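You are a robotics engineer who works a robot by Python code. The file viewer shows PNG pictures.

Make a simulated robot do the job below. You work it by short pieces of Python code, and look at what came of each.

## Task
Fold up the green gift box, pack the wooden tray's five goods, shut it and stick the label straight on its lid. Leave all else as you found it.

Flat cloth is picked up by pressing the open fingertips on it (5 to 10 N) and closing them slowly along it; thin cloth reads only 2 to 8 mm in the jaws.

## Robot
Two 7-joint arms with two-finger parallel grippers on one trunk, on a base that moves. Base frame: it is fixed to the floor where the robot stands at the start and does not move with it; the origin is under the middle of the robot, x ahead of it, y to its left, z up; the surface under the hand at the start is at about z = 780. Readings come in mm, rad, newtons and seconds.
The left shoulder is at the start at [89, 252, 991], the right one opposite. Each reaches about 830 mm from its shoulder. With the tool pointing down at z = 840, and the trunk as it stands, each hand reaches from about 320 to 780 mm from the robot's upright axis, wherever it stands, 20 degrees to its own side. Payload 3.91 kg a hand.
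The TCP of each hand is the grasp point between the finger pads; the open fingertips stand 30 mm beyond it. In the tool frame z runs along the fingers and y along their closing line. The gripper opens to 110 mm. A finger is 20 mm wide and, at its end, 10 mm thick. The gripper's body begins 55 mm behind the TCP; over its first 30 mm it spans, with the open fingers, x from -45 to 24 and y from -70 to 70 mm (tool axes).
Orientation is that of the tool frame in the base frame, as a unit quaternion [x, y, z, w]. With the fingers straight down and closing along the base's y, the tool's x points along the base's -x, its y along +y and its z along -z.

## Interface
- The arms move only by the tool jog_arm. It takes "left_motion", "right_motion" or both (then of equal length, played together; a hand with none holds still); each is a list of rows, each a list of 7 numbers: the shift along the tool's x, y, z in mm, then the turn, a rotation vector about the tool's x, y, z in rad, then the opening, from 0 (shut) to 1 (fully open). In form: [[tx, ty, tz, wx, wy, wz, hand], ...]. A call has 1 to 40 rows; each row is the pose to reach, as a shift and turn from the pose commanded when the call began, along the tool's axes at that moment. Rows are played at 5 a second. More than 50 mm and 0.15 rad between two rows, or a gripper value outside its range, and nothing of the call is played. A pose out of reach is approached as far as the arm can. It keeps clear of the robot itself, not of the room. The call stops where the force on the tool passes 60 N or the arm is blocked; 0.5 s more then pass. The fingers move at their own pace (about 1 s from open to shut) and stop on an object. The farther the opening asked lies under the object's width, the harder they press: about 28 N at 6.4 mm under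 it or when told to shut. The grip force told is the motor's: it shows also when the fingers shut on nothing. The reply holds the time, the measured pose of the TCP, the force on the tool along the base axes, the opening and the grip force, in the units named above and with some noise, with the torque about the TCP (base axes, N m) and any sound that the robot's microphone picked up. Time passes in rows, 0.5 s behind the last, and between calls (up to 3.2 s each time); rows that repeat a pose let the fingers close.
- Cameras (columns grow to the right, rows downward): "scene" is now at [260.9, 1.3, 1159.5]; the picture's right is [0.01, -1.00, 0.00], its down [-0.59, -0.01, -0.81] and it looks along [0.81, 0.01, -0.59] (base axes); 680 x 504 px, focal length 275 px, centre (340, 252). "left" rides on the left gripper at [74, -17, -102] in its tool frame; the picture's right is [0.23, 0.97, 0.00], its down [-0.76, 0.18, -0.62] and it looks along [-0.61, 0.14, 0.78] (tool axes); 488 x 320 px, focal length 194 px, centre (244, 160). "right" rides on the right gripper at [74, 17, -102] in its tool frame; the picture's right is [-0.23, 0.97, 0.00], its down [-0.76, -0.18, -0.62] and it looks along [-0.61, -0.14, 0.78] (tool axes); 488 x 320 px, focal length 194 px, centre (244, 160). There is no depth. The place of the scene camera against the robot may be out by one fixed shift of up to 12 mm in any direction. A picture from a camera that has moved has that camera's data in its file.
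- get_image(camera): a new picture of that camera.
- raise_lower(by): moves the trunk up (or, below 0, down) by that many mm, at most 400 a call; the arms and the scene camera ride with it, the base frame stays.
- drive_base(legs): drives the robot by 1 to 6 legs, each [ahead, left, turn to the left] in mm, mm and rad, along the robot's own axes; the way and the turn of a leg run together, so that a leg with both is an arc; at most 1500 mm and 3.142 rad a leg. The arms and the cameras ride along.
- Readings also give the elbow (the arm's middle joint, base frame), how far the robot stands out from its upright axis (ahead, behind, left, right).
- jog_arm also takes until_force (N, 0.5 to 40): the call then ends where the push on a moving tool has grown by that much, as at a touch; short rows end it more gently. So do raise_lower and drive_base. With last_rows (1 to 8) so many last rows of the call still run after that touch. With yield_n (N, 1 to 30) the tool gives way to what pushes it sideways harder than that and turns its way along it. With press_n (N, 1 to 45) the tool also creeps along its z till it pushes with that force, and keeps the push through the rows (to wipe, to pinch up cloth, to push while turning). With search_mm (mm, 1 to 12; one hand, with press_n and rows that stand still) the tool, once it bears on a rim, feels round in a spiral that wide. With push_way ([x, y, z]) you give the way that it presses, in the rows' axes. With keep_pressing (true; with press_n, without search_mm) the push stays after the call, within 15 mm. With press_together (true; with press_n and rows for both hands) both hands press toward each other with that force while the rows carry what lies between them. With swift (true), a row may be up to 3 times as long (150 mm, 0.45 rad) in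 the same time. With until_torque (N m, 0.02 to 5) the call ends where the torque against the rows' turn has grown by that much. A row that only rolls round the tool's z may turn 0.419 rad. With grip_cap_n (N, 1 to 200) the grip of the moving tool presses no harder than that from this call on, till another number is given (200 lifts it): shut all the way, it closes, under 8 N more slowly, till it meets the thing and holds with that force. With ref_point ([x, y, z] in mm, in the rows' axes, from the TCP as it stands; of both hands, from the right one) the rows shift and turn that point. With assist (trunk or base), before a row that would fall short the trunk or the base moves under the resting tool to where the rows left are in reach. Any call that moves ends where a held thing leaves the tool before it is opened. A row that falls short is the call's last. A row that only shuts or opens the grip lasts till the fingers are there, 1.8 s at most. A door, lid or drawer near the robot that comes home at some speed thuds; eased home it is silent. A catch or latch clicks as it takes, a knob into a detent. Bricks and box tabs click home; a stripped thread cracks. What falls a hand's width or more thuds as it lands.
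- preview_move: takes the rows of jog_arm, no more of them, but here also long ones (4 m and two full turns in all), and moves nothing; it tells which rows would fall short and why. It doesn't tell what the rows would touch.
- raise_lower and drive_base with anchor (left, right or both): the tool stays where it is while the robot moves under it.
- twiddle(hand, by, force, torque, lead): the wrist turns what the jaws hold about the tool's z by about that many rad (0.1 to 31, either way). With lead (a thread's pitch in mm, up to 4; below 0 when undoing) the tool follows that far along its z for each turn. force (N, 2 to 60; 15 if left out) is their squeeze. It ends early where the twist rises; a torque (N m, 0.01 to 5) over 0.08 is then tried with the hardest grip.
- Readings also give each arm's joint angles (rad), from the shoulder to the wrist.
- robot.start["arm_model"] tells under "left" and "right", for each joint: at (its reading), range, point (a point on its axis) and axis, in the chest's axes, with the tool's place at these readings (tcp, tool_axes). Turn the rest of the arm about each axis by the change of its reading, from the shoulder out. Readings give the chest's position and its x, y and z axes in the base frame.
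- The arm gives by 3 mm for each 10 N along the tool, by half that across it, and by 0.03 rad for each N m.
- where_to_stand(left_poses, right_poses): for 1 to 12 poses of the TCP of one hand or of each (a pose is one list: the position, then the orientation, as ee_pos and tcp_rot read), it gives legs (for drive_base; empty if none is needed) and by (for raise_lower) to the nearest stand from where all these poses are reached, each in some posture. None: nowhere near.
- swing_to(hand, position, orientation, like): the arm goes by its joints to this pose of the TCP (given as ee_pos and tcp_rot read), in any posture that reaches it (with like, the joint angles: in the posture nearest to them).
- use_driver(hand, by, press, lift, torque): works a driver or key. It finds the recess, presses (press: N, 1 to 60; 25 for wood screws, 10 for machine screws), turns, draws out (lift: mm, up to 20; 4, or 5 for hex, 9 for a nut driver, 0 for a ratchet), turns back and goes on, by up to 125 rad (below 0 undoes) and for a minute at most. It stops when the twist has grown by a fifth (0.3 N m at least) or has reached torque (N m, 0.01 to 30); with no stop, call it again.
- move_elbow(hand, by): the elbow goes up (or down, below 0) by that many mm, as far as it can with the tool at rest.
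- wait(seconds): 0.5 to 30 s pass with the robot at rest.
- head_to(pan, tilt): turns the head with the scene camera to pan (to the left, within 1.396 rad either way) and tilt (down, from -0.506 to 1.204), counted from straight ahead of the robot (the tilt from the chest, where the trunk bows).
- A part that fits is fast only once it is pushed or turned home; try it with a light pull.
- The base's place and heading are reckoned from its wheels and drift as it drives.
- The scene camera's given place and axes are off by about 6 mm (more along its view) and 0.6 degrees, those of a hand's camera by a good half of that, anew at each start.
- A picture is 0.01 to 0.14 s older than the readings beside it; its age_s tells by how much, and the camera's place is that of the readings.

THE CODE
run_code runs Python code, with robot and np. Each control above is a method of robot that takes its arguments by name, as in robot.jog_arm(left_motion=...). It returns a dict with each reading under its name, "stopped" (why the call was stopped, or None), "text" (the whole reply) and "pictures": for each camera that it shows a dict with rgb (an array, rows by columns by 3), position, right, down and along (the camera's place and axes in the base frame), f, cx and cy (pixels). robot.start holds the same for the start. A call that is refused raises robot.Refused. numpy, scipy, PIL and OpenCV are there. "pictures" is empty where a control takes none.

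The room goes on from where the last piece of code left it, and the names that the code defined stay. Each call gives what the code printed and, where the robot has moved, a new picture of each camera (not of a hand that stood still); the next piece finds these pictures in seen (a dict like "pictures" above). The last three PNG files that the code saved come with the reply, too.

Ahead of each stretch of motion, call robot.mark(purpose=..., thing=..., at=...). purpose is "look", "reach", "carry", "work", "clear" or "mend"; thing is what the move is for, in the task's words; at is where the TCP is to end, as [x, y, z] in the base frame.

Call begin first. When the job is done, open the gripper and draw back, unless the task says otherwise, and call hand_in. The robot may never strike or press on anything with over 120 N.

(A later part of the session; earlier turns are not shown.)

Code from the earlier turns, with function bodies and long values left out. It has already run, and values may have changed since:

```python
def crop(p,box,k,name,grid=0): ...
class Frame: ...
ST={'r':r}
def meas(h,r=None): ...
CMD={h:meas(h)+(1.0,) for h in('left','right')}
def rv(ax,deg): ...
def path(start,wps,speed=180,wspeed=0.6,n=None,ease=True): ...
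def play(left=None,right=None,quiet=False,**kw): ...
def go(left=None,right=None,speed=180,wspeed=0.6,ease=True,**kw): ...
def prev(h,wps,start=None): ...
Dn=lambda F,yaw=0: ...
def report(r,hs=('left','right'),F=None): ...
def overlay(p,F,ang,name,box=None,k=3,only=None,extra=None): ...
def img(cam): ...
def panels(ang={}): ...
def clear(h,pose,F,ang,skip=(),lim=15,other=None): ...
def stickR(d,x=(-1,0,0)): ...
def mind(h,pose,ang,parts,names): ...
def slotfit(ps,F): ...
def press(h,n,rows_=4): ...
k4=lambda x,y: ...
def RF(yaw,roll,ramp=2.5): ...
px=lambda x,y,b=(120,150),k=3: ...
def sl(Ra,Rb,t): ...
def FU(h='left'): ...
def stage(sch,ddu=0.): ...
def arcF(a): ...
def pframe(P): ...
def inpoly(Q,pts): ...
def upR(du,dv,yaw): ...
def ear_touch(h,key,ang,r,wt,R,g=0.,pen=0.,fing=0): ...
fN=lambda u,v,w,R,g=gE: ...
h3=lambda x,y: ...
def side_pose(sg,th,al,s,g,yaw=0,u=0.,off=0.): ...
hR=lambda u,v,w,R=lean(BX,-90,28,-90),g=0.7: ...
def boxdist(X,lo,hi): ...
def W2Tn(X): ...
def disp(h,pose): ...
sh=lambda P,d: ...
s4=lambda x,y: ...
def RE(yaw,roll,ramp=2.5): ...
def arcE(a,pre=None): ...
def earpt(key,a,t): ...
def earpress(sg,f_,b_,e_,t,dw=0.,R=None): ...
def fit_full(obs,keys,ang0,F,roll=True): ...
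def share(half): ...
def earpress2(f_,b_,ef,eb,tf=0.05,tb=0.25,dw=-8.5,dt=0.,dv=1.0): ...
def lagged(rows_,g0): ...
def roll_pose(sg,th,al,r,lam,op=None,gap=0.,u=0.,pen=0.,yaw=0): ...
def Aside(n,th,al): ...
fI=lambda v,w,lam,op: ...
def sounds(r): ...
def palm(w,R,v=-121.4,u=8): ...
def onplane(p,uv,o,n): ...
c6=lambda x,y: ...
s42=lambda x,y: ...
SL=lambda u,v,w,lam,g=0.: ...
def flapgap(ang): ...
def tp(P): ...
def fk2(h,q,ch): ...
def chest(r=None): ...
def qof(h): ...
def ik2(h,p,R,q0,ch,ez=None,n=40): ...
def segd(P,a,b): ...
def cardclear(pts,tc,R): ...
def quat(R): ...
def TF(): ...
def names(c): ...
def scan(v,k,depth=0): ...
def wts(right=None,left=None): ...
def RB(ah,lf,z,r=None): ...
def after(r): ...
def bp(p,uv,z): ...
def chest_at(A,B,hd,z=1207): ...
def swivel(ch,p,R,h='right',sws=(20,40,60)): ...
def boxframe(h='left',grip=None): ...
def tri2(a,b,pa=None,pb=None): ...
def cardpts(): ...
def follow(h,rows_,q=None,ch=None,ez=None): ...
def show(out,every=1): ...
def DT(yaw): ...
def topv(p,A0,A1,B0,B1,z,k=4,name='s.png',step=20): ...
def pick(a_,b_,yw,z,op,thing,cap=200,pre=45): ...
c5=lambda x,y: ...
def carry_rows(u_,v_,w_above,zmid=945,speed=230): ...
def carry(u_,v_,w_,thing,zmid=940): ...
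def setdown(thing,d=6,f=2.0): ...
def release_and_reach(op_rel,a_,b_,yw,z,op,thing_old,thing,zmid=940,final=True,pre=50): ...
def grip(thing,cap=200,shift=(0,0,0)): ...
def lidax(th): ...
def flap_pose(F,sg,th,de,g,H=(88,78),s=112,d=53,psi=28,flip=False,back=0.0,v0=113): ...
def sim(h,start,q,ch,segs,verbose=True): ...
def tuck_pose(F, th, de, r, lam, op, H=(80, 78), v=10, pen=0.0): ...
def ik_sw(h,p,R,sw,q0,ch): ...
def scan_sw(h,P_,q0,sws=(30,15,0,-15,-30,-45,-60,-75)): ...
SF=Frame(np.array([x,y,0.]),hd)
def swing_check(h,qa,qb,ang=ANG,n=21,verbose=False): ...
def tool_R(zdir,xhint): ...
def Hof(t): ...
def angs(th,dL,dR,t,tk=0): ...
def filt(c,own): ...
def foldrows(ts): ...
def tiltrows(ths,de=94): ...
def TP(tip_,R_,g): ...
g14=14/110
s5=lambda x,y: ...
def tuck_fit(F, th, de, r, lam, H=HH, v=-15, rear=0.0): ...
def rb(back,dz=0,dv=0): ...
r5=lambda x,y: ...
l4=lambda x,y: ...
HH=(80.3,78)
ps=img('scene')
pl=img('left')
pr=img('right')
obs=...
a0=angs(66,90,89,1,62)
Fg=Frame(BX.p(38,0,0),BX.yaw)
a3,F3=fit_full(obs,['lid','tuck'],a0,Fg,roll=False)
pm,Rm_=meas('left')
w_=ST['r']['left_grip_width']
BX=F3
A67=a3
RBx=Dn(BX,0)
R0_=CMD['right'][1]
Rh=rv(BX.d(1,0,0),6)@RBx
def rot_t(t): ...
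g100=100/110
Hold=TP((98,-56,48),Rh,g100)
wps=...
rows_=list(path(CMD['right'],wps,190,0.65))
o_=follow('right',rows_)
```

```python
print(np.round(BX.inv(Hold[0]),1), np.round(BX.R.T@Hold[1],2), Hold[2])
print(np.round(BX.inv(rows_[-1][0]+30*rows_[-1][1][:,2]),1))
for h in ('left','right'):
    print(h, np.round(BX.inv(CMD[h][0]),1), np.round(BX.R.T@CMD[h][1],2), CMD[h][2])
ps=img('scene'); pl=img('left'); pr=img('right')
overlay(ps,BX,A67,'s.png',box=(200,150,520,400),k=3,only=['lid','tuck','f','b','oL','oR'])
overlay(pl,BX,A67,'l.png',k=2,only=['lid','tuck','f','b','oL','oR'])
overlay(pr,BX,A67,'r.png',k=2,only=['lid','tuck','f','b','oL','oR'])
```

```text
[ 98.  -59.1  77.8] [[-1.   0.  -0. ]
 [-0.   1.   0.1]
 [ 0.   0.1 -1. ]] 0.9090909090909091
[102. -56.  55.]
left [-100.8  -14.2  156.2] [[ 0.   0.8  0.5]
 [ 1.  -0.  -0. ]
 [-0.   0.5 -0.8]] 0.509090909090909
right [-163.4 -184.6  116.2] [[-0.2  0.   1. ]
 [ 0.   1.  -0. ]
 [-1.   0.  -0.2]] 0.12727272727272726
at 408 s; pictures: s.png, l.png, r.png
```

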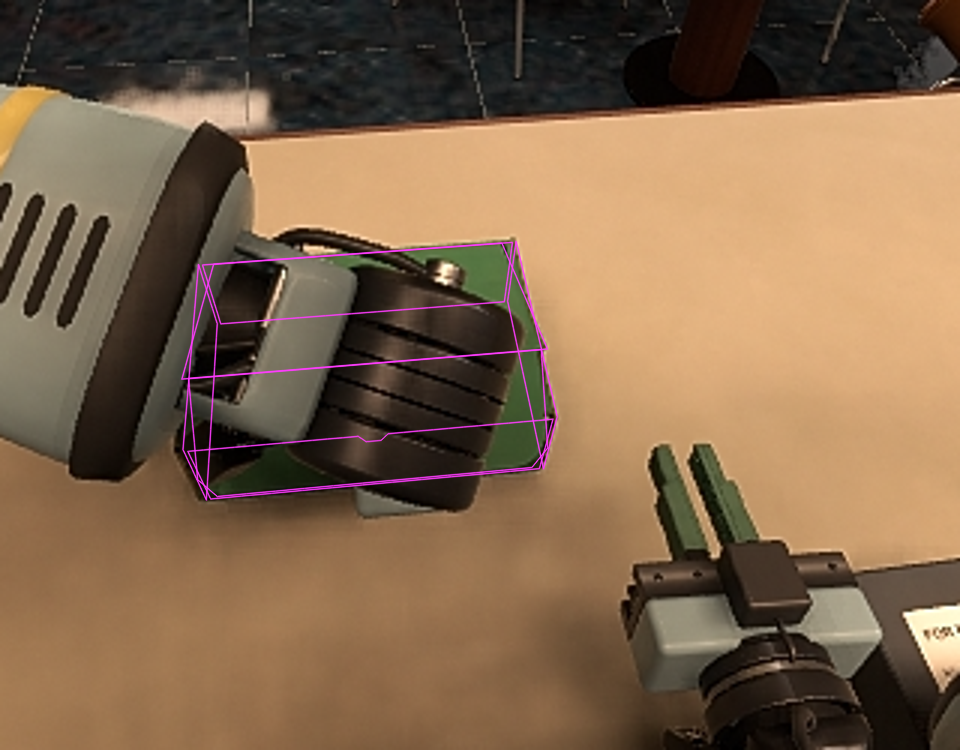

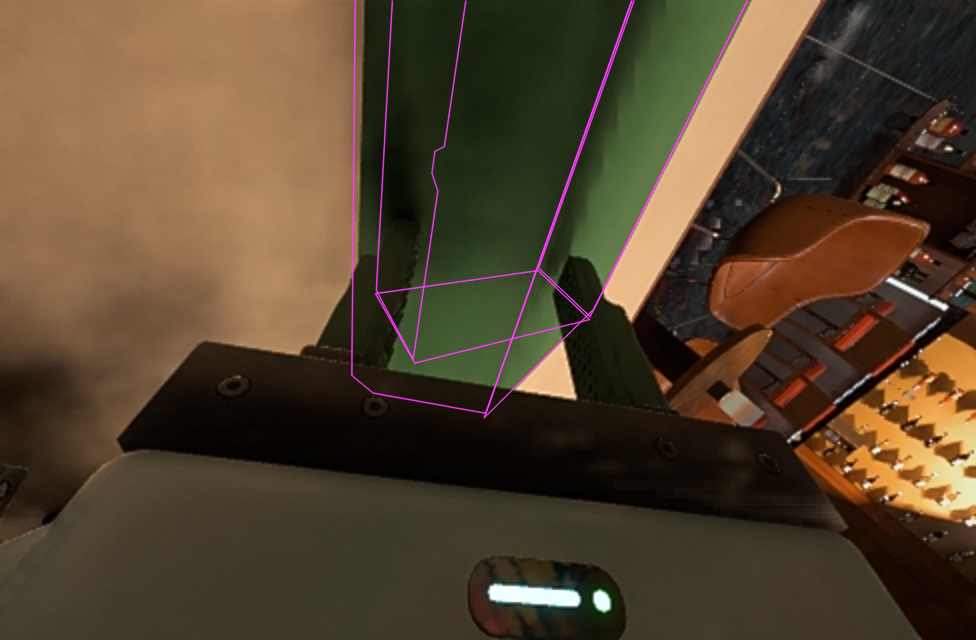

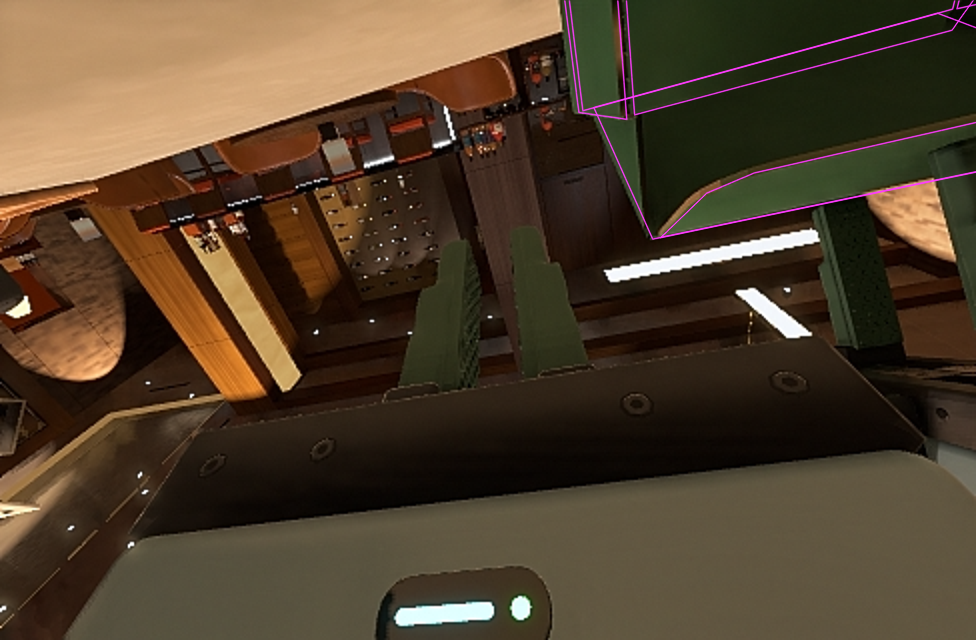

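```python
for p in rows_+[Hold]: print(np.round(BX.inv(p[0]+30*p[1][:,2])), clear('right',p,BX,A67,lim=25,other=CMD['left']))
for th,de in [(67,75),(66,88),(62,97),(58.5,103),(58.5,108),(66,107),(74,102)]:
    P_=tuck_pose(BX,th,de,49,32,68,H=HH,v=-15)
    print(th,de,np.round(BX.inv(P_[0]+P_[1]@np.array([0,-34,30]))),np.round(BX.inv(P_[0]+P_[1]@np.array([0,34,30]))),clear('left',P_,BX,angs(th,90,90,1,de),lim=12,other=Hold), tuck_fit(BX,th,de,49,32))
```

```text
[-114. -197.  113.] ['hand:91']
[ -92. -209.  116.] ['hand:92']
[ -71. -216.  118.] ['hand:96']
[ -52. -220.  120.] ['hand:100']
[ -33. -223.  122.] ['hand:103']
[ -15. -225.  124.] ['hand:103']
[   3. -223.  125.] ['hand:108']
[  23. -218.  126.] ['hand:114']
[  45. -210.  127.] ['hand:122']
[  65. -199.  128.] ['hand:123']
[  82. -187.  128.] ['hand:129']
[  97. -165.  126.] ['hand:119']
[ 106. -127.  120.] ['hand:100']
[108. -94. 112.] ['hand:89']
[107. -65.  97.] ['f-/b:21', 'f-/lid:22', 'f-/ebR:23', 'f-/oR:20', 'f-/sR:22', 'f-/iR:23', 'f-/dR:24', 'hand:83']
[105. -56.  78.] ['f+/b:16', 'f-/b:16', 'f+/lid:16', 'f-/lid:16', 'f-/ebR:16', 'f-/oR:17', 'f-/sR:18', 'f-/iR:18', 'f-/dR:19', 'hand:73']
[102. -56.  55.] ['f+/b:12', 'f-/b:11', 'f+/lid:12', 'f-/lid:12', 'f-/ebR:11', 'f-/oR:11', 'f-/sR:13', 'f-/iR:15', 'f-/dR:16', 'hand:63']
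[ 98. -56.  48.] ['f+/b:7', 'f-/b:7', 'f+/lid:7', 'f-/lid:7', 'f-/ebR:7', 'f-/oR:7', 'f-/sR:10', 'f-/iR:11', 'f-/dR:12', 'hand:56']
67 75 [-97. -15. 103.] [-40. -15. 139.] ['f+/lid:9', 'f-/tuck:2', 'hand:39'] (np.float64(60.0), 139, np.float64(-0.0))
66 88 [-88. -15.  99.] [-30. -15. 135.] ['f+/lid:8', 'f-/tuck:2', 'hand:31'] (np.float64(62.0), 128, np.float64(0.0))
62 97 [-79. -15. 107.] [-21. -15. 143.] ['f+/lid:10', 'f-/tuck:2', 'hand:21'] (np.float64(59.5), 125, np.float64(0.1))
58.5 103 [-72. -15. 115.] [-15. -15. 151.] ['f-/tuck:2', 'hand:15'] (np.float64(57.0), 124, np.float64(0.2))
58.5 108 [-68. -15. 113.] [-11. -15. 150.] ['f-/tuck:2', 'hand:12'] (np.float64(55.5), 120, np.float64(-0.2))
66 107 [-72. -15.  94.] [-15. -15. 130.] ['f-/f:11', 'f+/lid:9', 'f-/tuck:2', 'hand:20'] (np.float64(60.5), 112, np.float64(0.1))
74 102 [-77. -15.  73.] [-20. -15. 109.] ['f-/f:1', 'f+/lid:2', 'f-/tuck:2', 'hand:35'] (np.float64(68.5), 104, np.float64(-0.0))
at 408 s; pictures: none, as the robot has not moved
```

```python
robot.mark(purpose="mend",thing="green gift box (hold it from behind so that it can't slide)",at=Hold[0].tolist())
Rh=Hold[1]
rr=rows_+[TP((98,-56,49),Rh,Hold[2]),TP((95,-56,48),Rh,Hold[2]),TP((93.5,-56,48),Rh,Hold[2])]
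r=play(right=rr); report(r,('left',))
```

```text
!! off right 3.5 0.007
 right: tcp[ 96.3 -59.4  79.9] tip[ 96.5 -56.2  50.1] F[-0.9  0.  -0.3] T[0.0, -0.02, 0.01] w100.2 g0.0 q[1.61, 0.06, -1.46, 0.72, 1.39, -1.34, 0.64] elbT[ 195.4  903.5 1106. ]
 left: tcp[-101.2  -14.5  156.3] tip[-85.6 -14.8 130.7] F[-2.6 -0.9  1. ] T[0.01, 0.11, 0.02] w56.1 g0.9 q[1.92, 0.14, -1.92, 1.98, 0.92, -1.44, 0.4] elbT[ 205.4 1420.2 1197.4]
at 413 s; pictures: scene, right
```

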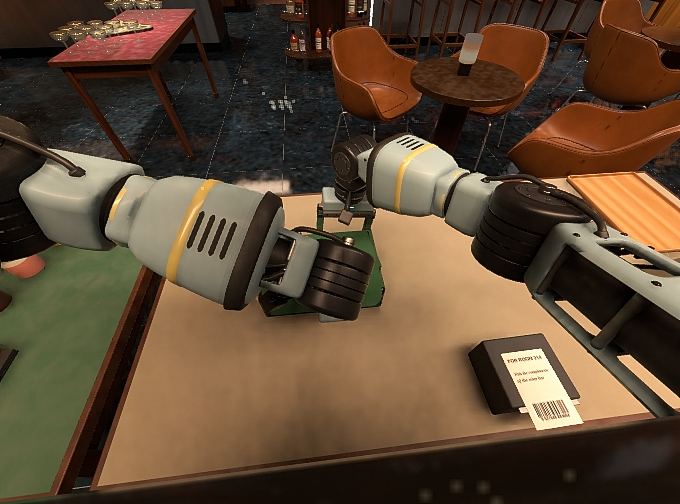

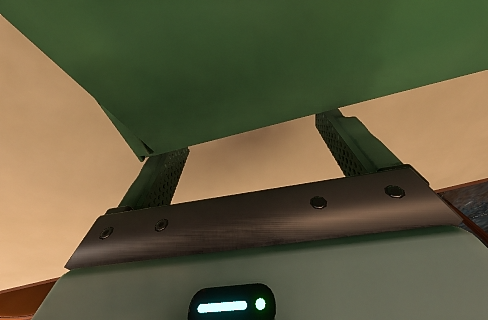

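```python
BX0=BX
BX4=Frame(BX.p(3.5,0),BX.yaw)
def tp(th,de,op,r=49,lam=32,F=None): return tuck_pose(F or BX4,th,de,r,lam,op,H=HH,v=-14.5)
wps=[tuck_pose(BX,67,64,49,32,60,H=HH,v=-14.5),tp(67,75,64),tp(65.5,86,64),tp(62,94,62)]
robot.mark(purpose="work",thing="tuck flap of the lid",at=wps[-1][0].tolist())
r=go(left=wps,speed=20,until_force=6); report(r,('right',))
```

```text
left: tcp[-69.6 -16.1 149.9] tip[-53.7 -16.  124.4] F[-4.1  0.6  0.4] T[-0.01, 0.19, -0.03] w62.8 g1.6 q[1.92, 0.14, -1.93, 1.88, 0.92, -1.38, 0.34] elbT[ 203.9 1417.9 1197.8]
 right: tcp[ 97.3 -60.6  80.7] tip[ 97.5 -57.4  50.9] F[ 3.8 -0.5 -0.2] T[-0.02, 0.01, -0.03] w100.1 g0.1 q[1.61, 0.06, -1.46, 0.72, 1.39, -1.33, 0.64] elbT[ 192.6  906.3 1106.1]
at 415 s; pictures: scene, left
```

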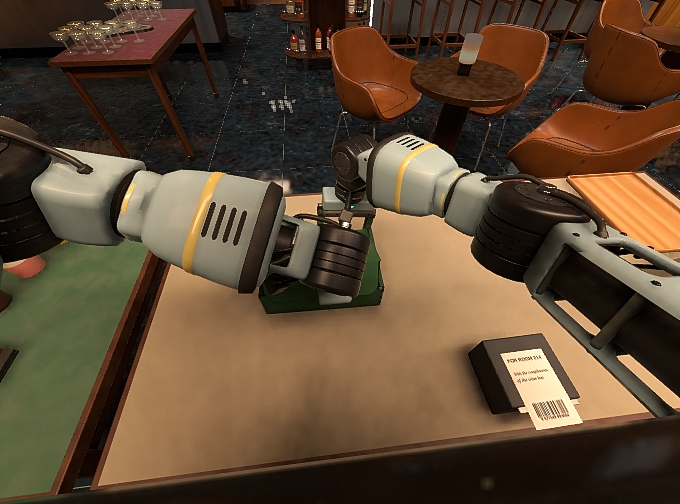

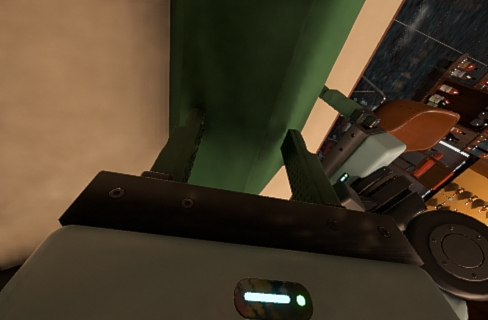

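```python
ps=img('scene'); pl=img('left'); pr=img('right')
A_=angs(62,90,90,1,94)
crop(ps,(250,215,400,325),7,'s.png')
crop(pl,(120,0,380,220),4,'l.png')
overlay(pr,BX4,A_,'r.png',k=2,only=['lid','tuck','f','b','oL','oR'])
```

```text
at 415 s; pictures: s.png, l.png, r.png
```

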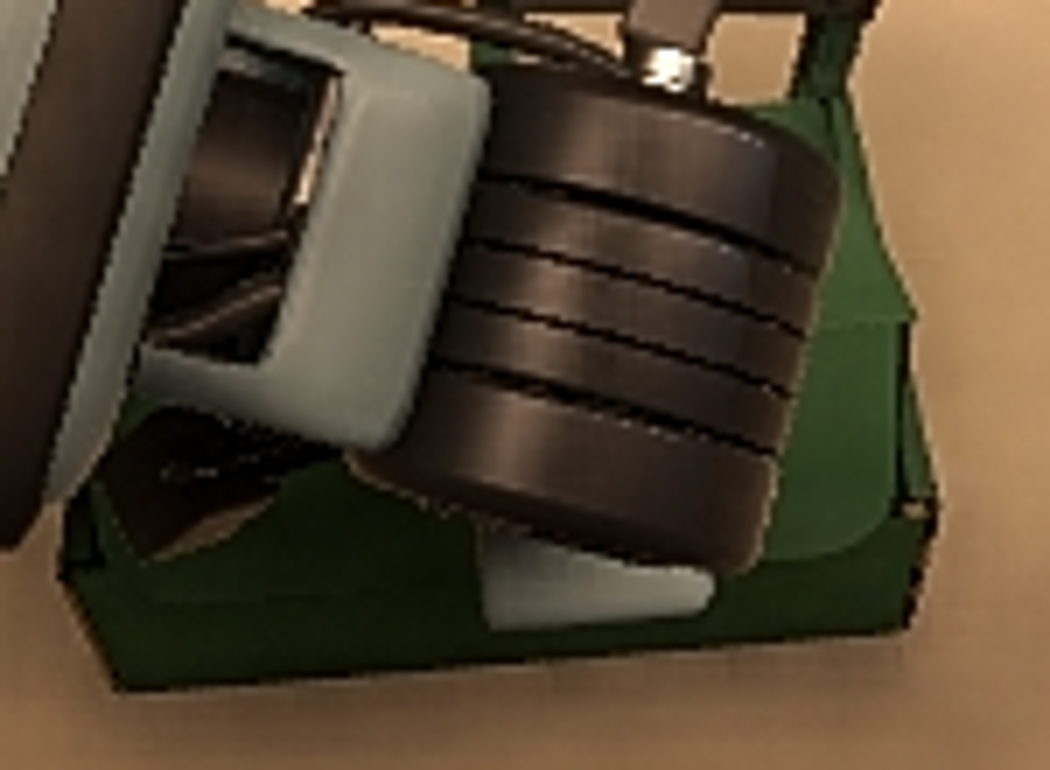

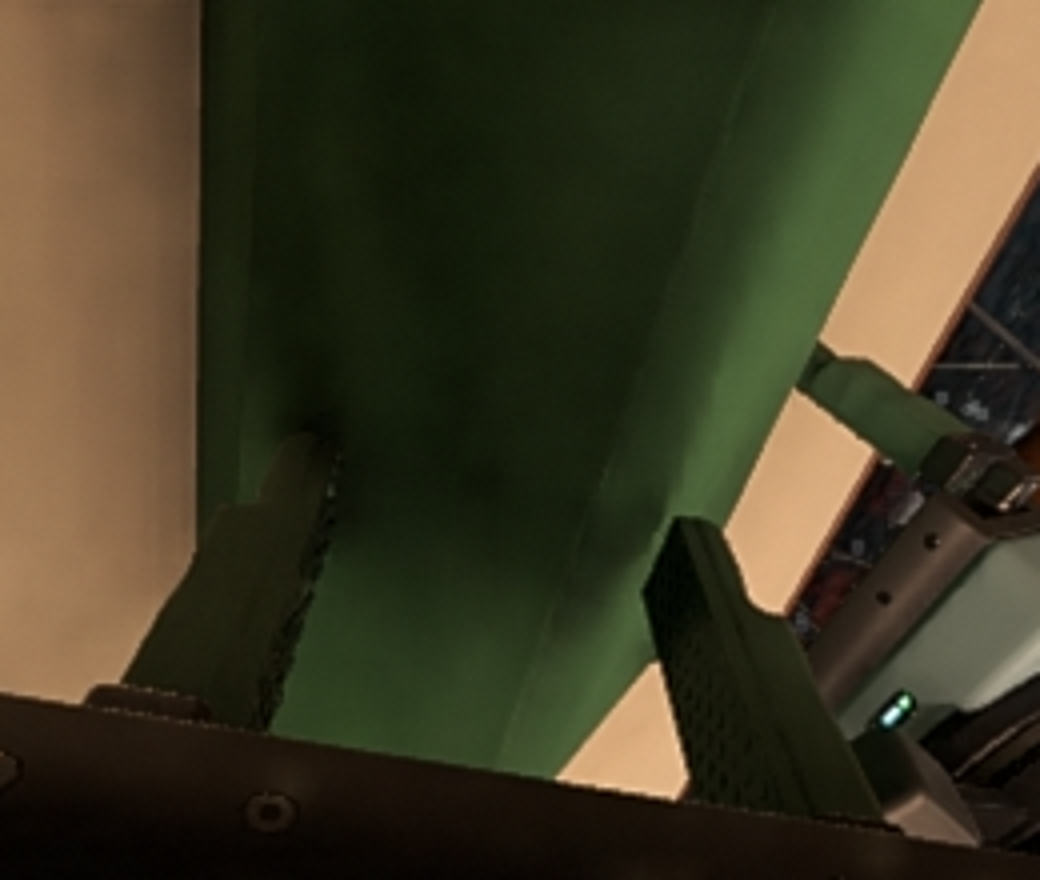

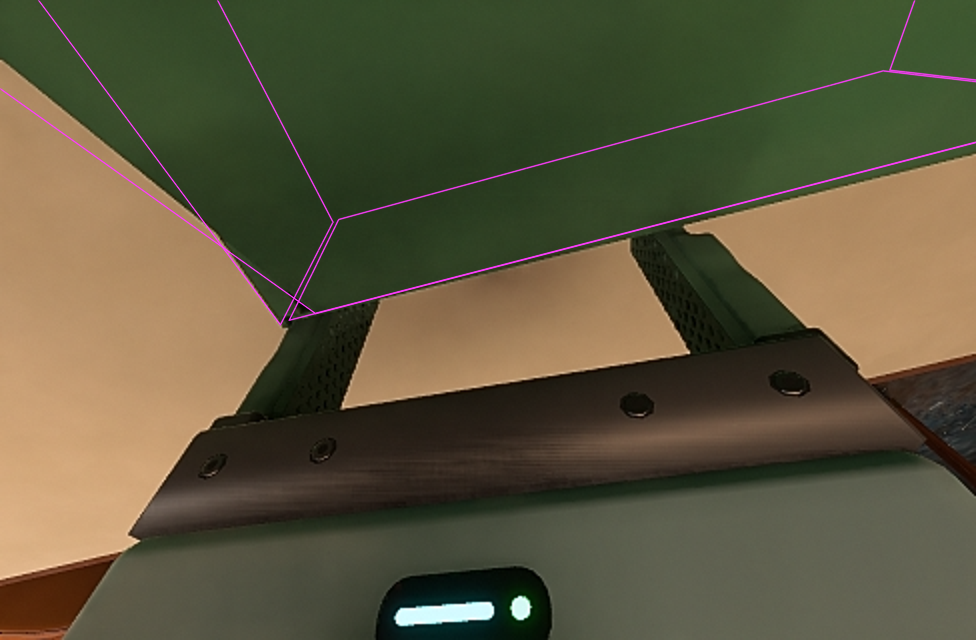

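```python
s7=lambda x,y: np.array([250+x/7-0.5,215+y/7-0.5])
obs=[(ps,'lid',1,s7(914,317)),(ps,'tuck',2,s7(812,556)),(ps,'tuck',3,s7(160,602)),(ps,'base',0,s7(908,628)),(ps,'base',3,s7(114,692)),(ps,'f',1,s7(926,517)),(ps,'f',6,s7(72,580)),(ps,'lid',0,s7(828,100))]
A1,F1=fit_full(obs,['lid','tuck'],angs(66,90,90,1,90),BX4,roll=False)
overlay(ps,F1,A1,'s.png',box=(250,215,400,325),k=7,only=['lid','tuck','f','b','oL','oR'])
overlay(pl,F1,A1,'l.png',box=(120,0,380,220),k=4,only=['lid','tuck','f','b','oL','oR'])
overlay(pr,F1,A1,'r.png',k=2,only=['lid','tuck','f','b','oL','oR'])
print(np.round(panels(A1)['tuck'],0))
p,R=meas('left'); print(F1.inv(p+R@np.array([0,-31.4,30])),F1.inv(p+R@np.array([0,31.4,30])))
```

```text
{'lid': 63.6, 'tuck': 88.4} res [-0.3  0.4  4.8 -0.5 -0.1  0.1 -0.8  0.5  0.9 -0.3 -0.4 -0.   0.6 -0.4 -1.8  1.1] shift [0.7 2.3] yaw -1.06 roll 0.0
[[ -62. -109.  148.]
 [ -90. -107.   94.]
 [ -95.  -96.   85.]
 [ -95.   96.   85.]
 [ -90.  107.   94.]
 [ -62.  109.  148.]]
[-84.3 -19.7 107.8] [-31.  -19.2 141.1]
at 415 s; pictures: s.png, l.png, r.png
```

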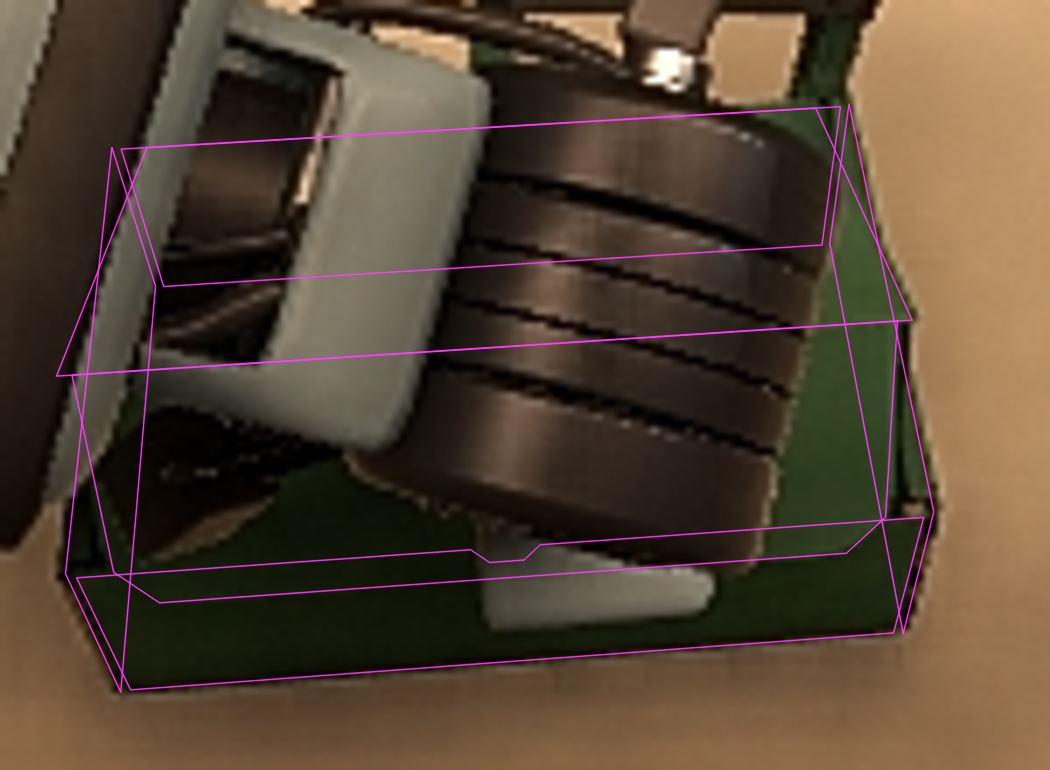

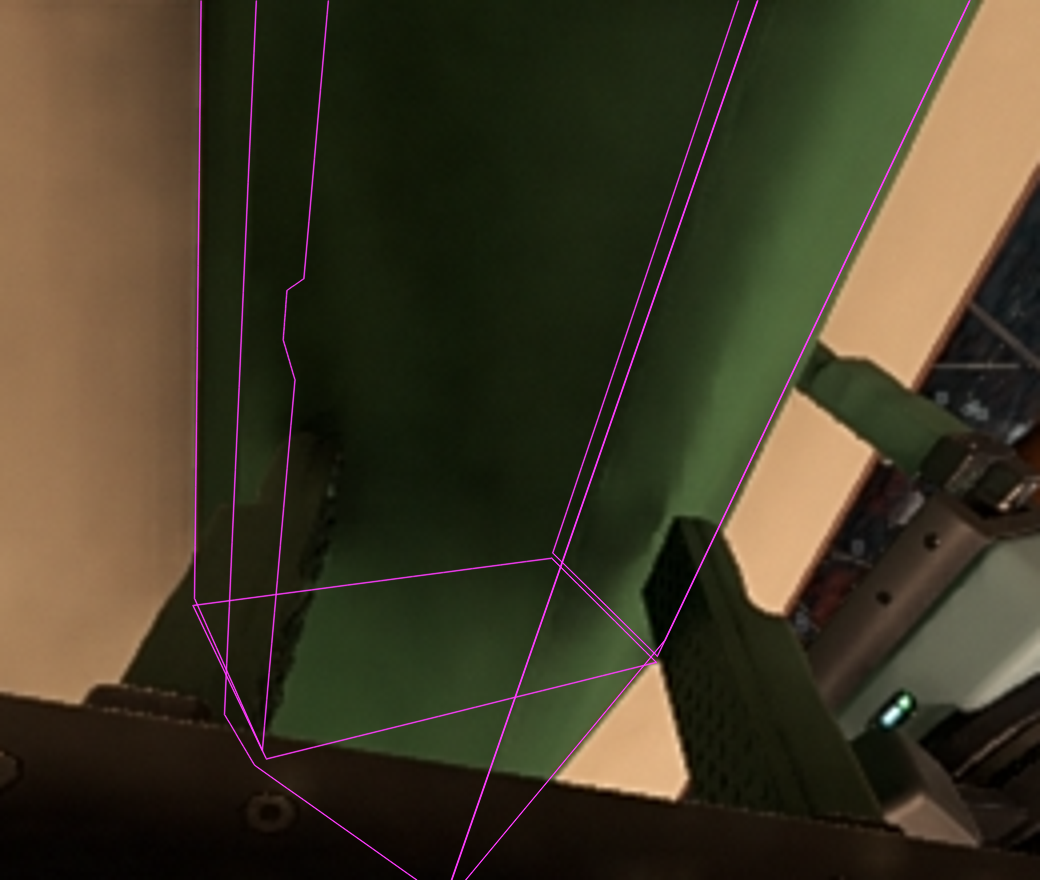

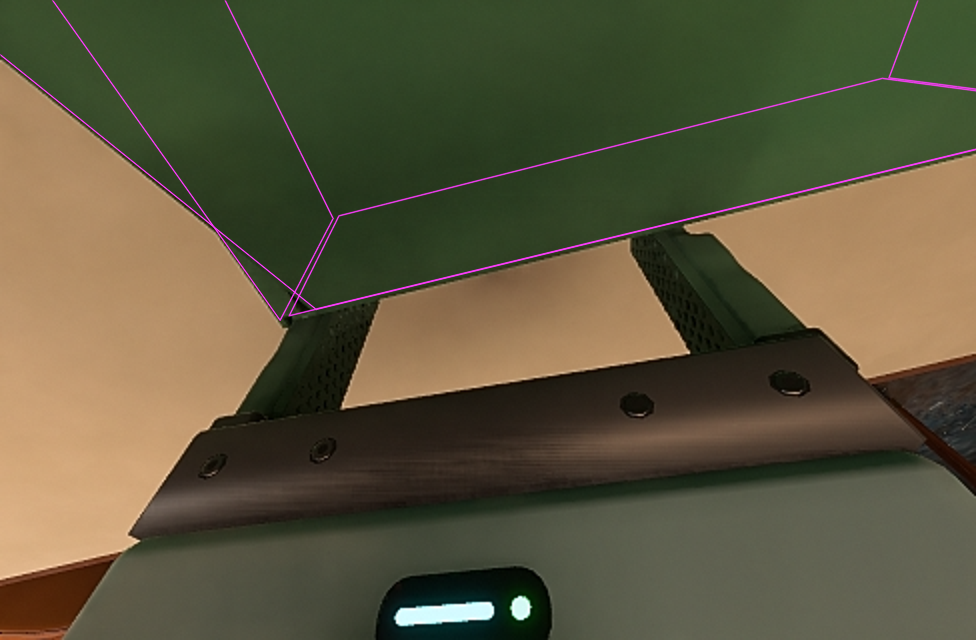

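```python
BX=F1
print('cmd-meas',BX.R.T@(CMD['left'][0]-meas('left')[0]))
def tp(th,de,op,r=47,lam=32,F=None): return tuck_pose(F or BX,th,de,r,lam,op,H=HH,v=-19)
wps=[tp(60.5,99,61),tp(59,105,59),tp(59,110,58)]
for w,(th,de) in zip(wps,[(60.5,99),(59,105),(59,110)]): print(np.round(BX.inv(w[0]+w[1]@np.array([0,-w[2]*55,30]))),clear('left',w,BX,angs(th,90,90,1,de),lim=12,other=(*meas('right'),CMD['right'][2])))
robot.mark(purpose="work",thing="tuck flap of the lid",at=wps[-1][0].tolist())
r=go(left=wps,speed=18,until_force=6); report(r,('right',))
ps=img('scene'); pl=img('left'); pr=img('right')
crop(ps,(250,215,400,325),7,'s.png')
crop(pl,(120,0,380,220),4,'l.png')
```

```text
cmd-meas [2.  1.7 0.4]
[-76. -19. 113.] ['f+/lid:7', 'f-/tuck:3', 'hand:19']
[-70. -19. 115.] ['f+/lid:7', 'f-/tuck:3', 'hand:15']
[-67. -19. 114.] ['f+/lid:7', 'f-/tuck:3', 'hand:13']
 left: tcp[-59.2 -19.6 154.2] tip[-43.3 -19.3 128.8] F[-3.9  3.2  1.4] T[0.06, 0.16, 0.01] w59.0 g1.3 q[1.93, 0.14, -1.92, 1.84, 0.93, -1.35, 0.28] elbT[ 204.8 1417.4 1199.3]
 right: tcp[ 94.3 -61.3  80.7] tip[ 94.5 -58.1  50.9] F[4.5 0.2 0.9] T[0.0, -0.02, 0.04] w100.1 g0.0 q[1.61, 0.06, -1.46, 0.72, 1.39, -1.33, 0.64] elbT[ 192.6  906.3 1106.1]
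at 417 s; pictures: scene, left, s.png, l.png
```

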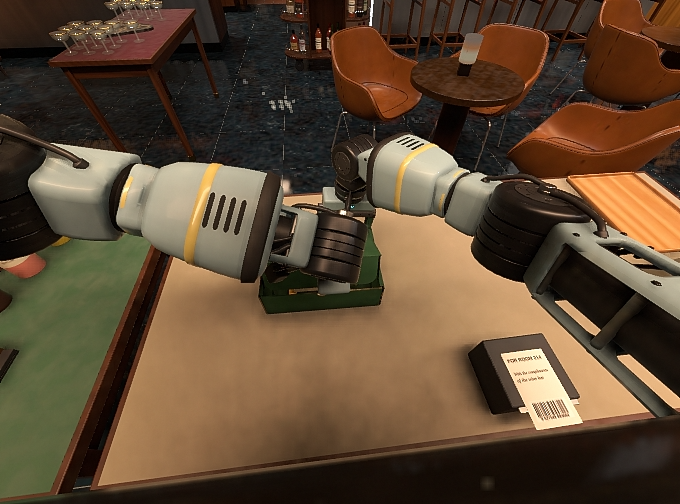

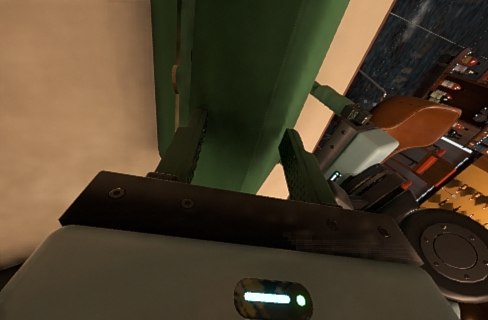

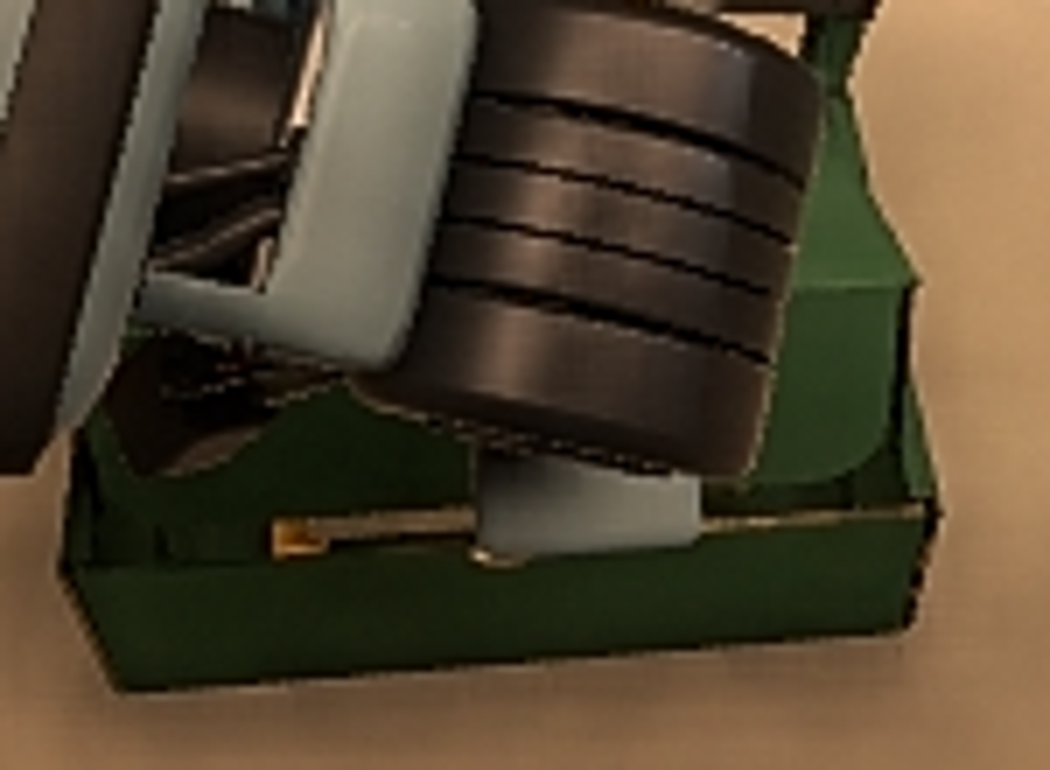

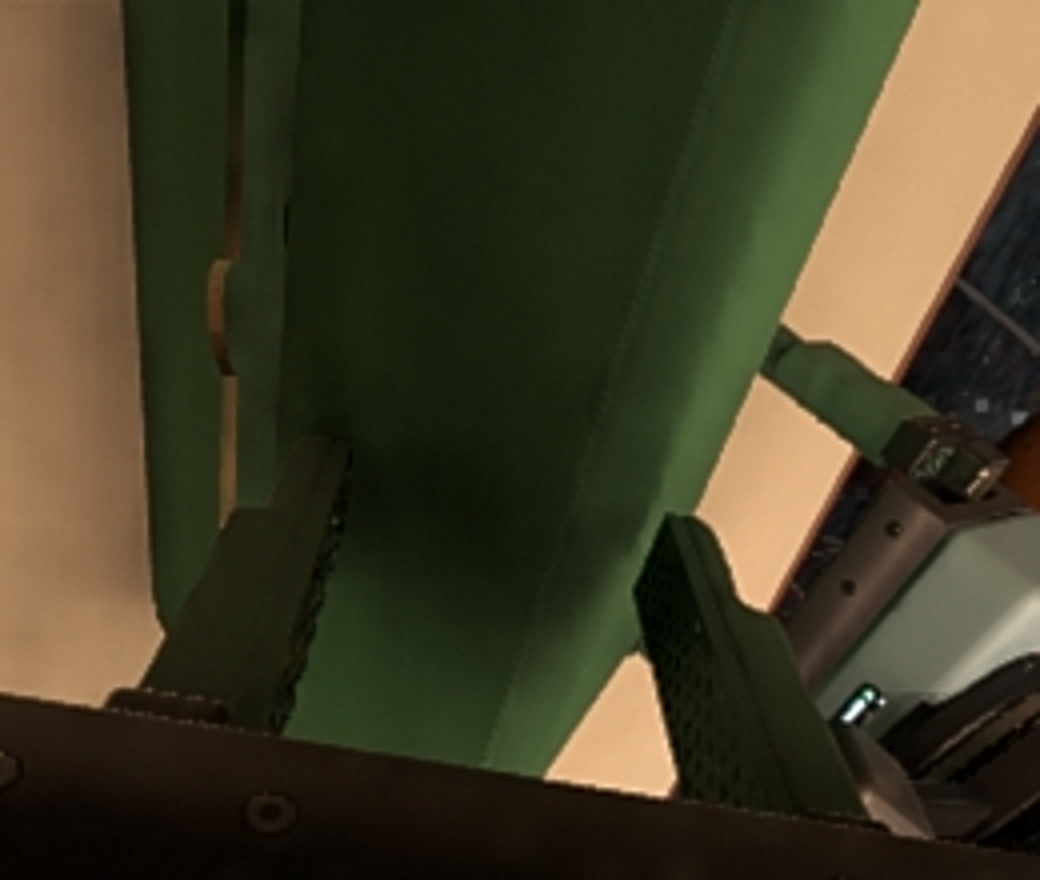

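```python
obs=[(ps,'lid',1,s7(918,281)),(ps,'tuck',2,s7(835,478)),(ps,'tuck',3,s7(170,524)),(ps,'base',0,s7(908,628)),(ps,'base',3,s7(114,692)),(ps,'f',1,s7(922,511)),(ps,'f',6,s7(72,570)),(ps,'lid',0,s7(820,102))]
A2,F2=fit_full(obs,['lid','tuck','f'],angs(59,90,90,1,105),BX,roll=False)
overlay(ps,F2,A2,'s.png',box=(250,215,400,325),k=7,only=['lid','tuck','f','b','oL','oR'])
overlay(pl,F2,A2,'l.png',box=(120,0,380,220),k=4,only=['lid','tuck','f','b','oL','oR'])
overlay(pr,F2,A2,'r.png',k=2,only=['lid','tuck','f','b','oL','oR'])
print(np.round(panels(A2)['tuck'],0))
p,R=meas('left'); print(F2.inv(p+R@np.array([0,-29.5,30])),F2.inv(p+R@np.array([0,29.5,30])))
print('cmd-meas',BX.R.T@(CMD['left'][0]-meas('left')[0]))
```

```text
{'lid': 59.9, 'tuck': 107.5, 'f': 90.0} res [-0.5  0.2  0.2 -0.2 -0.7  0.  -0.6  0.3  1.2 -0.5  0.3 -0.1  1.   0.1 -0.5  0.6] shift [ 0.4 -0.4] yaw 0.05 roll 0.0
[[ -57. -109.  157.]
 [ -70. -107.   98.]
 [ -72.  -96.   87.]
 [ -72.   96.   87.]
 [ -70.  107.   98.]
 [ -57.  109.  157.]]
[-68.7 -18.7 113.1] [-18.7 -19.1 144.5]
cmd-meas [1.4 0.6 0.3]
at 417 s; pictures: s.png, l.png, r.png
```

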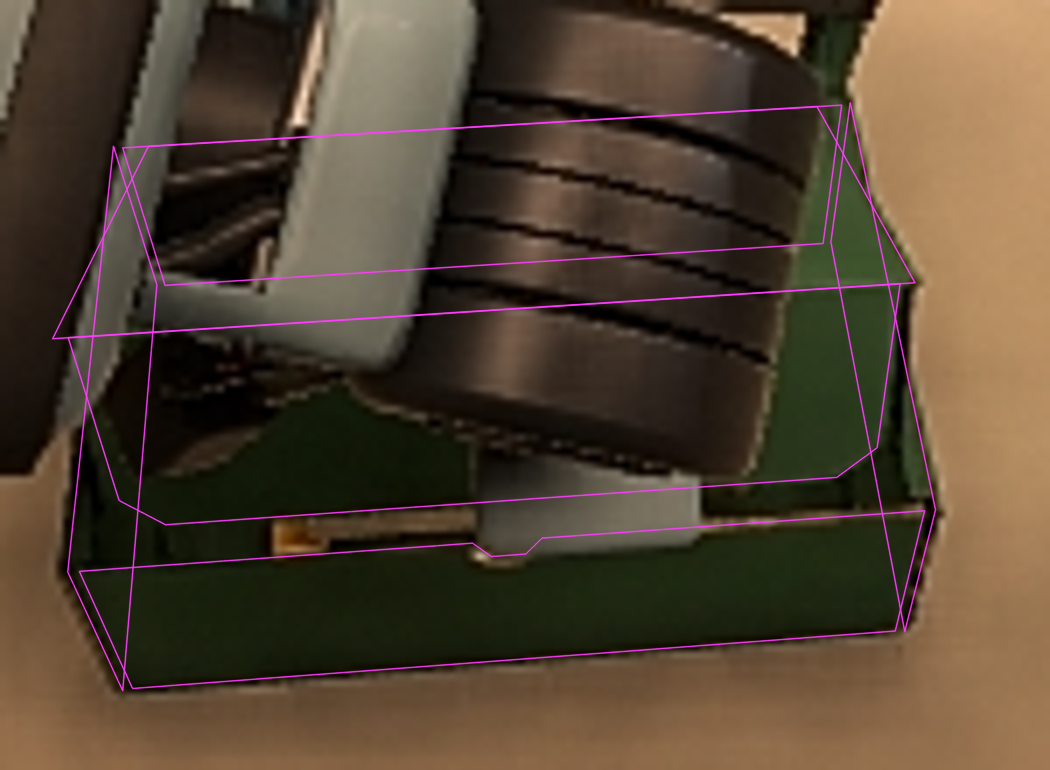

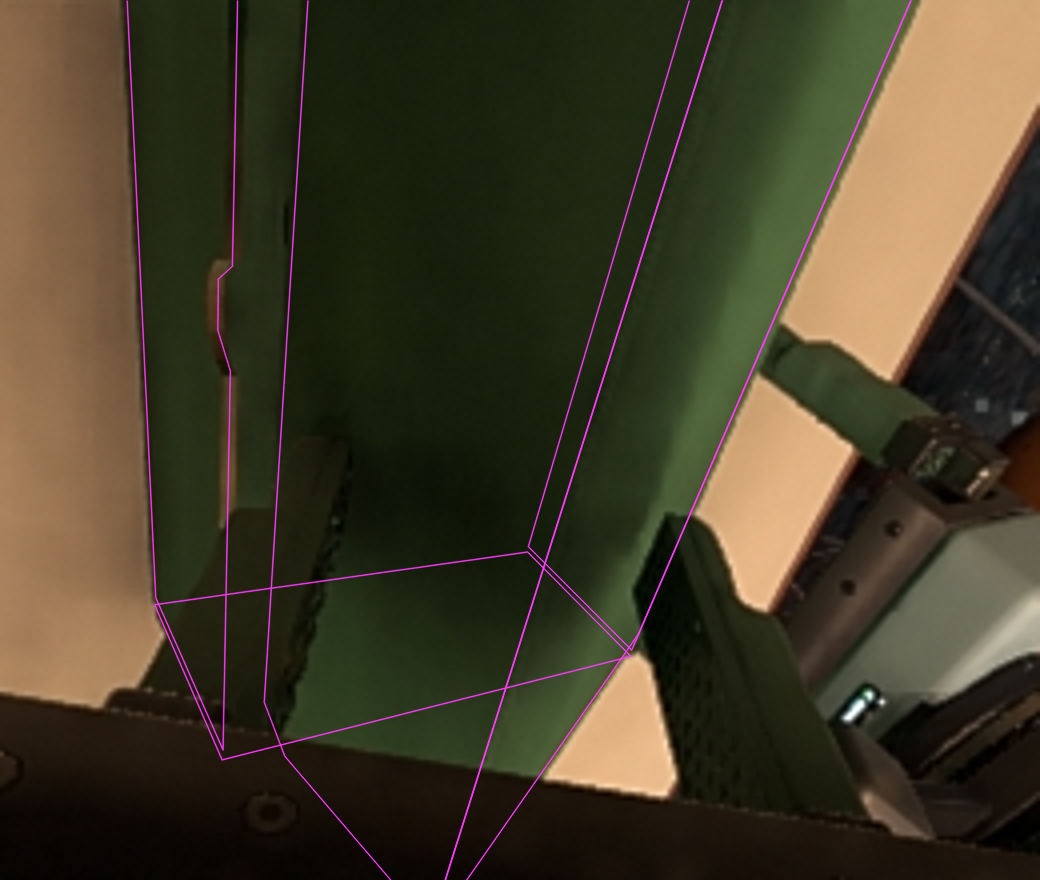

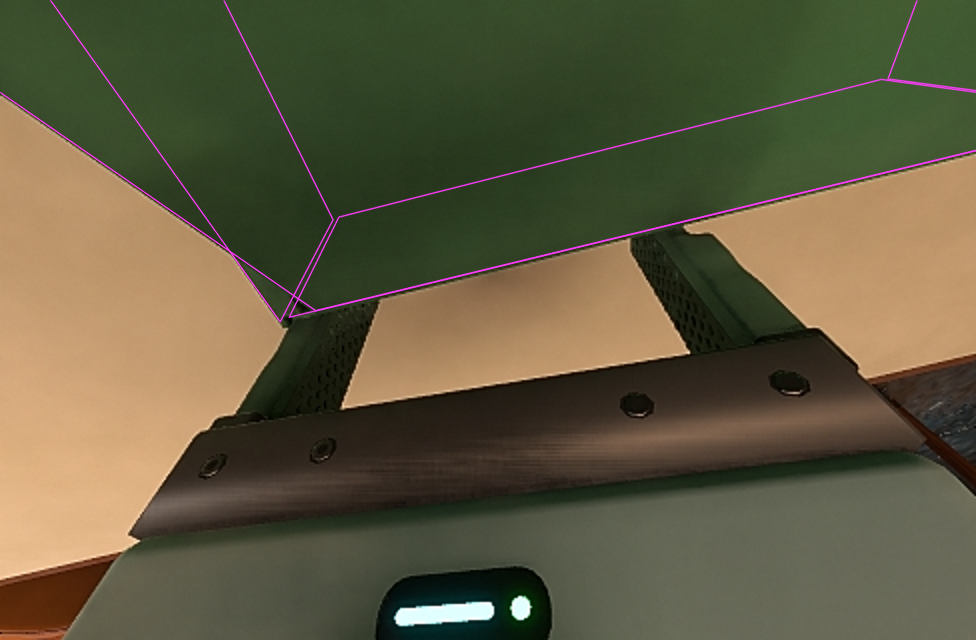

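```python
BX=F2
print([tuck_fit(BX,th,de,46,32,v=-19) for th,de in [(64,108.5),(68,107)]])
wps=[tp(64,109,58.5,r=46),tp(68.5,107,58.5,r=46)]
for w,(th,de) in zip(wps,[(64,109),(68.5,107)]): print(np.round(BX.inv(w[0]+w[1]@np.array([0,-w[2]*55,30]))),clear('left',w,BX,angs(th,90,90,1,de),lim=12,other=(*meas('right'),CMD['right'][2])))
wps=[(w[0],w[1],CMD['left'][2]) for w in wps]
robot.mark(purpose="work",thing="lid of the green gift box (tuck it in)",at=wps[-1][0].tolist())
r=go(left=wps,speed=25,until_force=7); report(r,('right',))
ps=img('scene'); pl=img('left'); pr=img('right')
crop(ps,(250,215,400,325),7,'s.png')
crop(pl,(120,0,380,220),4,'l.png')
```

```text
[(np.float64(55.5), 116, np.float64(0.2)), (np.float64(58.5), 113, np.float64(0.1))]
[-70. -19. 102.] ['f+/lid:6', 'f-/tuck:2', 'hand:20']
[-73. -19.  90.] ['f-/f:7', 'f+/lid:2', 'f-/tuck:2', 'hand:28']
 left: tcp[-64.9 -19.9 131.4] tip[-48.8 -19.7 106.1] F[-2.9  0.6  4.1] T[-0.05, -0.04, -0.01] w57.9 g2.9 q[1.88, 0.13, -1.95, 1.83, 0.87, -1.34, 0.31] elbT[ 206.  1417.  1183.4]
 right: tcp[ 93.8 -61.   80.7] tip[ 94.  -57.8  50.9] F[ 4.1 -1.3  0.2] T[-0.03, -0.05, 0.0] w100.1 g0.0 q[1.61, 0.06, -1.46, 0.72, 1.39, -1.33, 0.64] elbT[ 192.6  906.3 1106.1]
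at 419 s; pictures: scene, left, s.png, l.png
```

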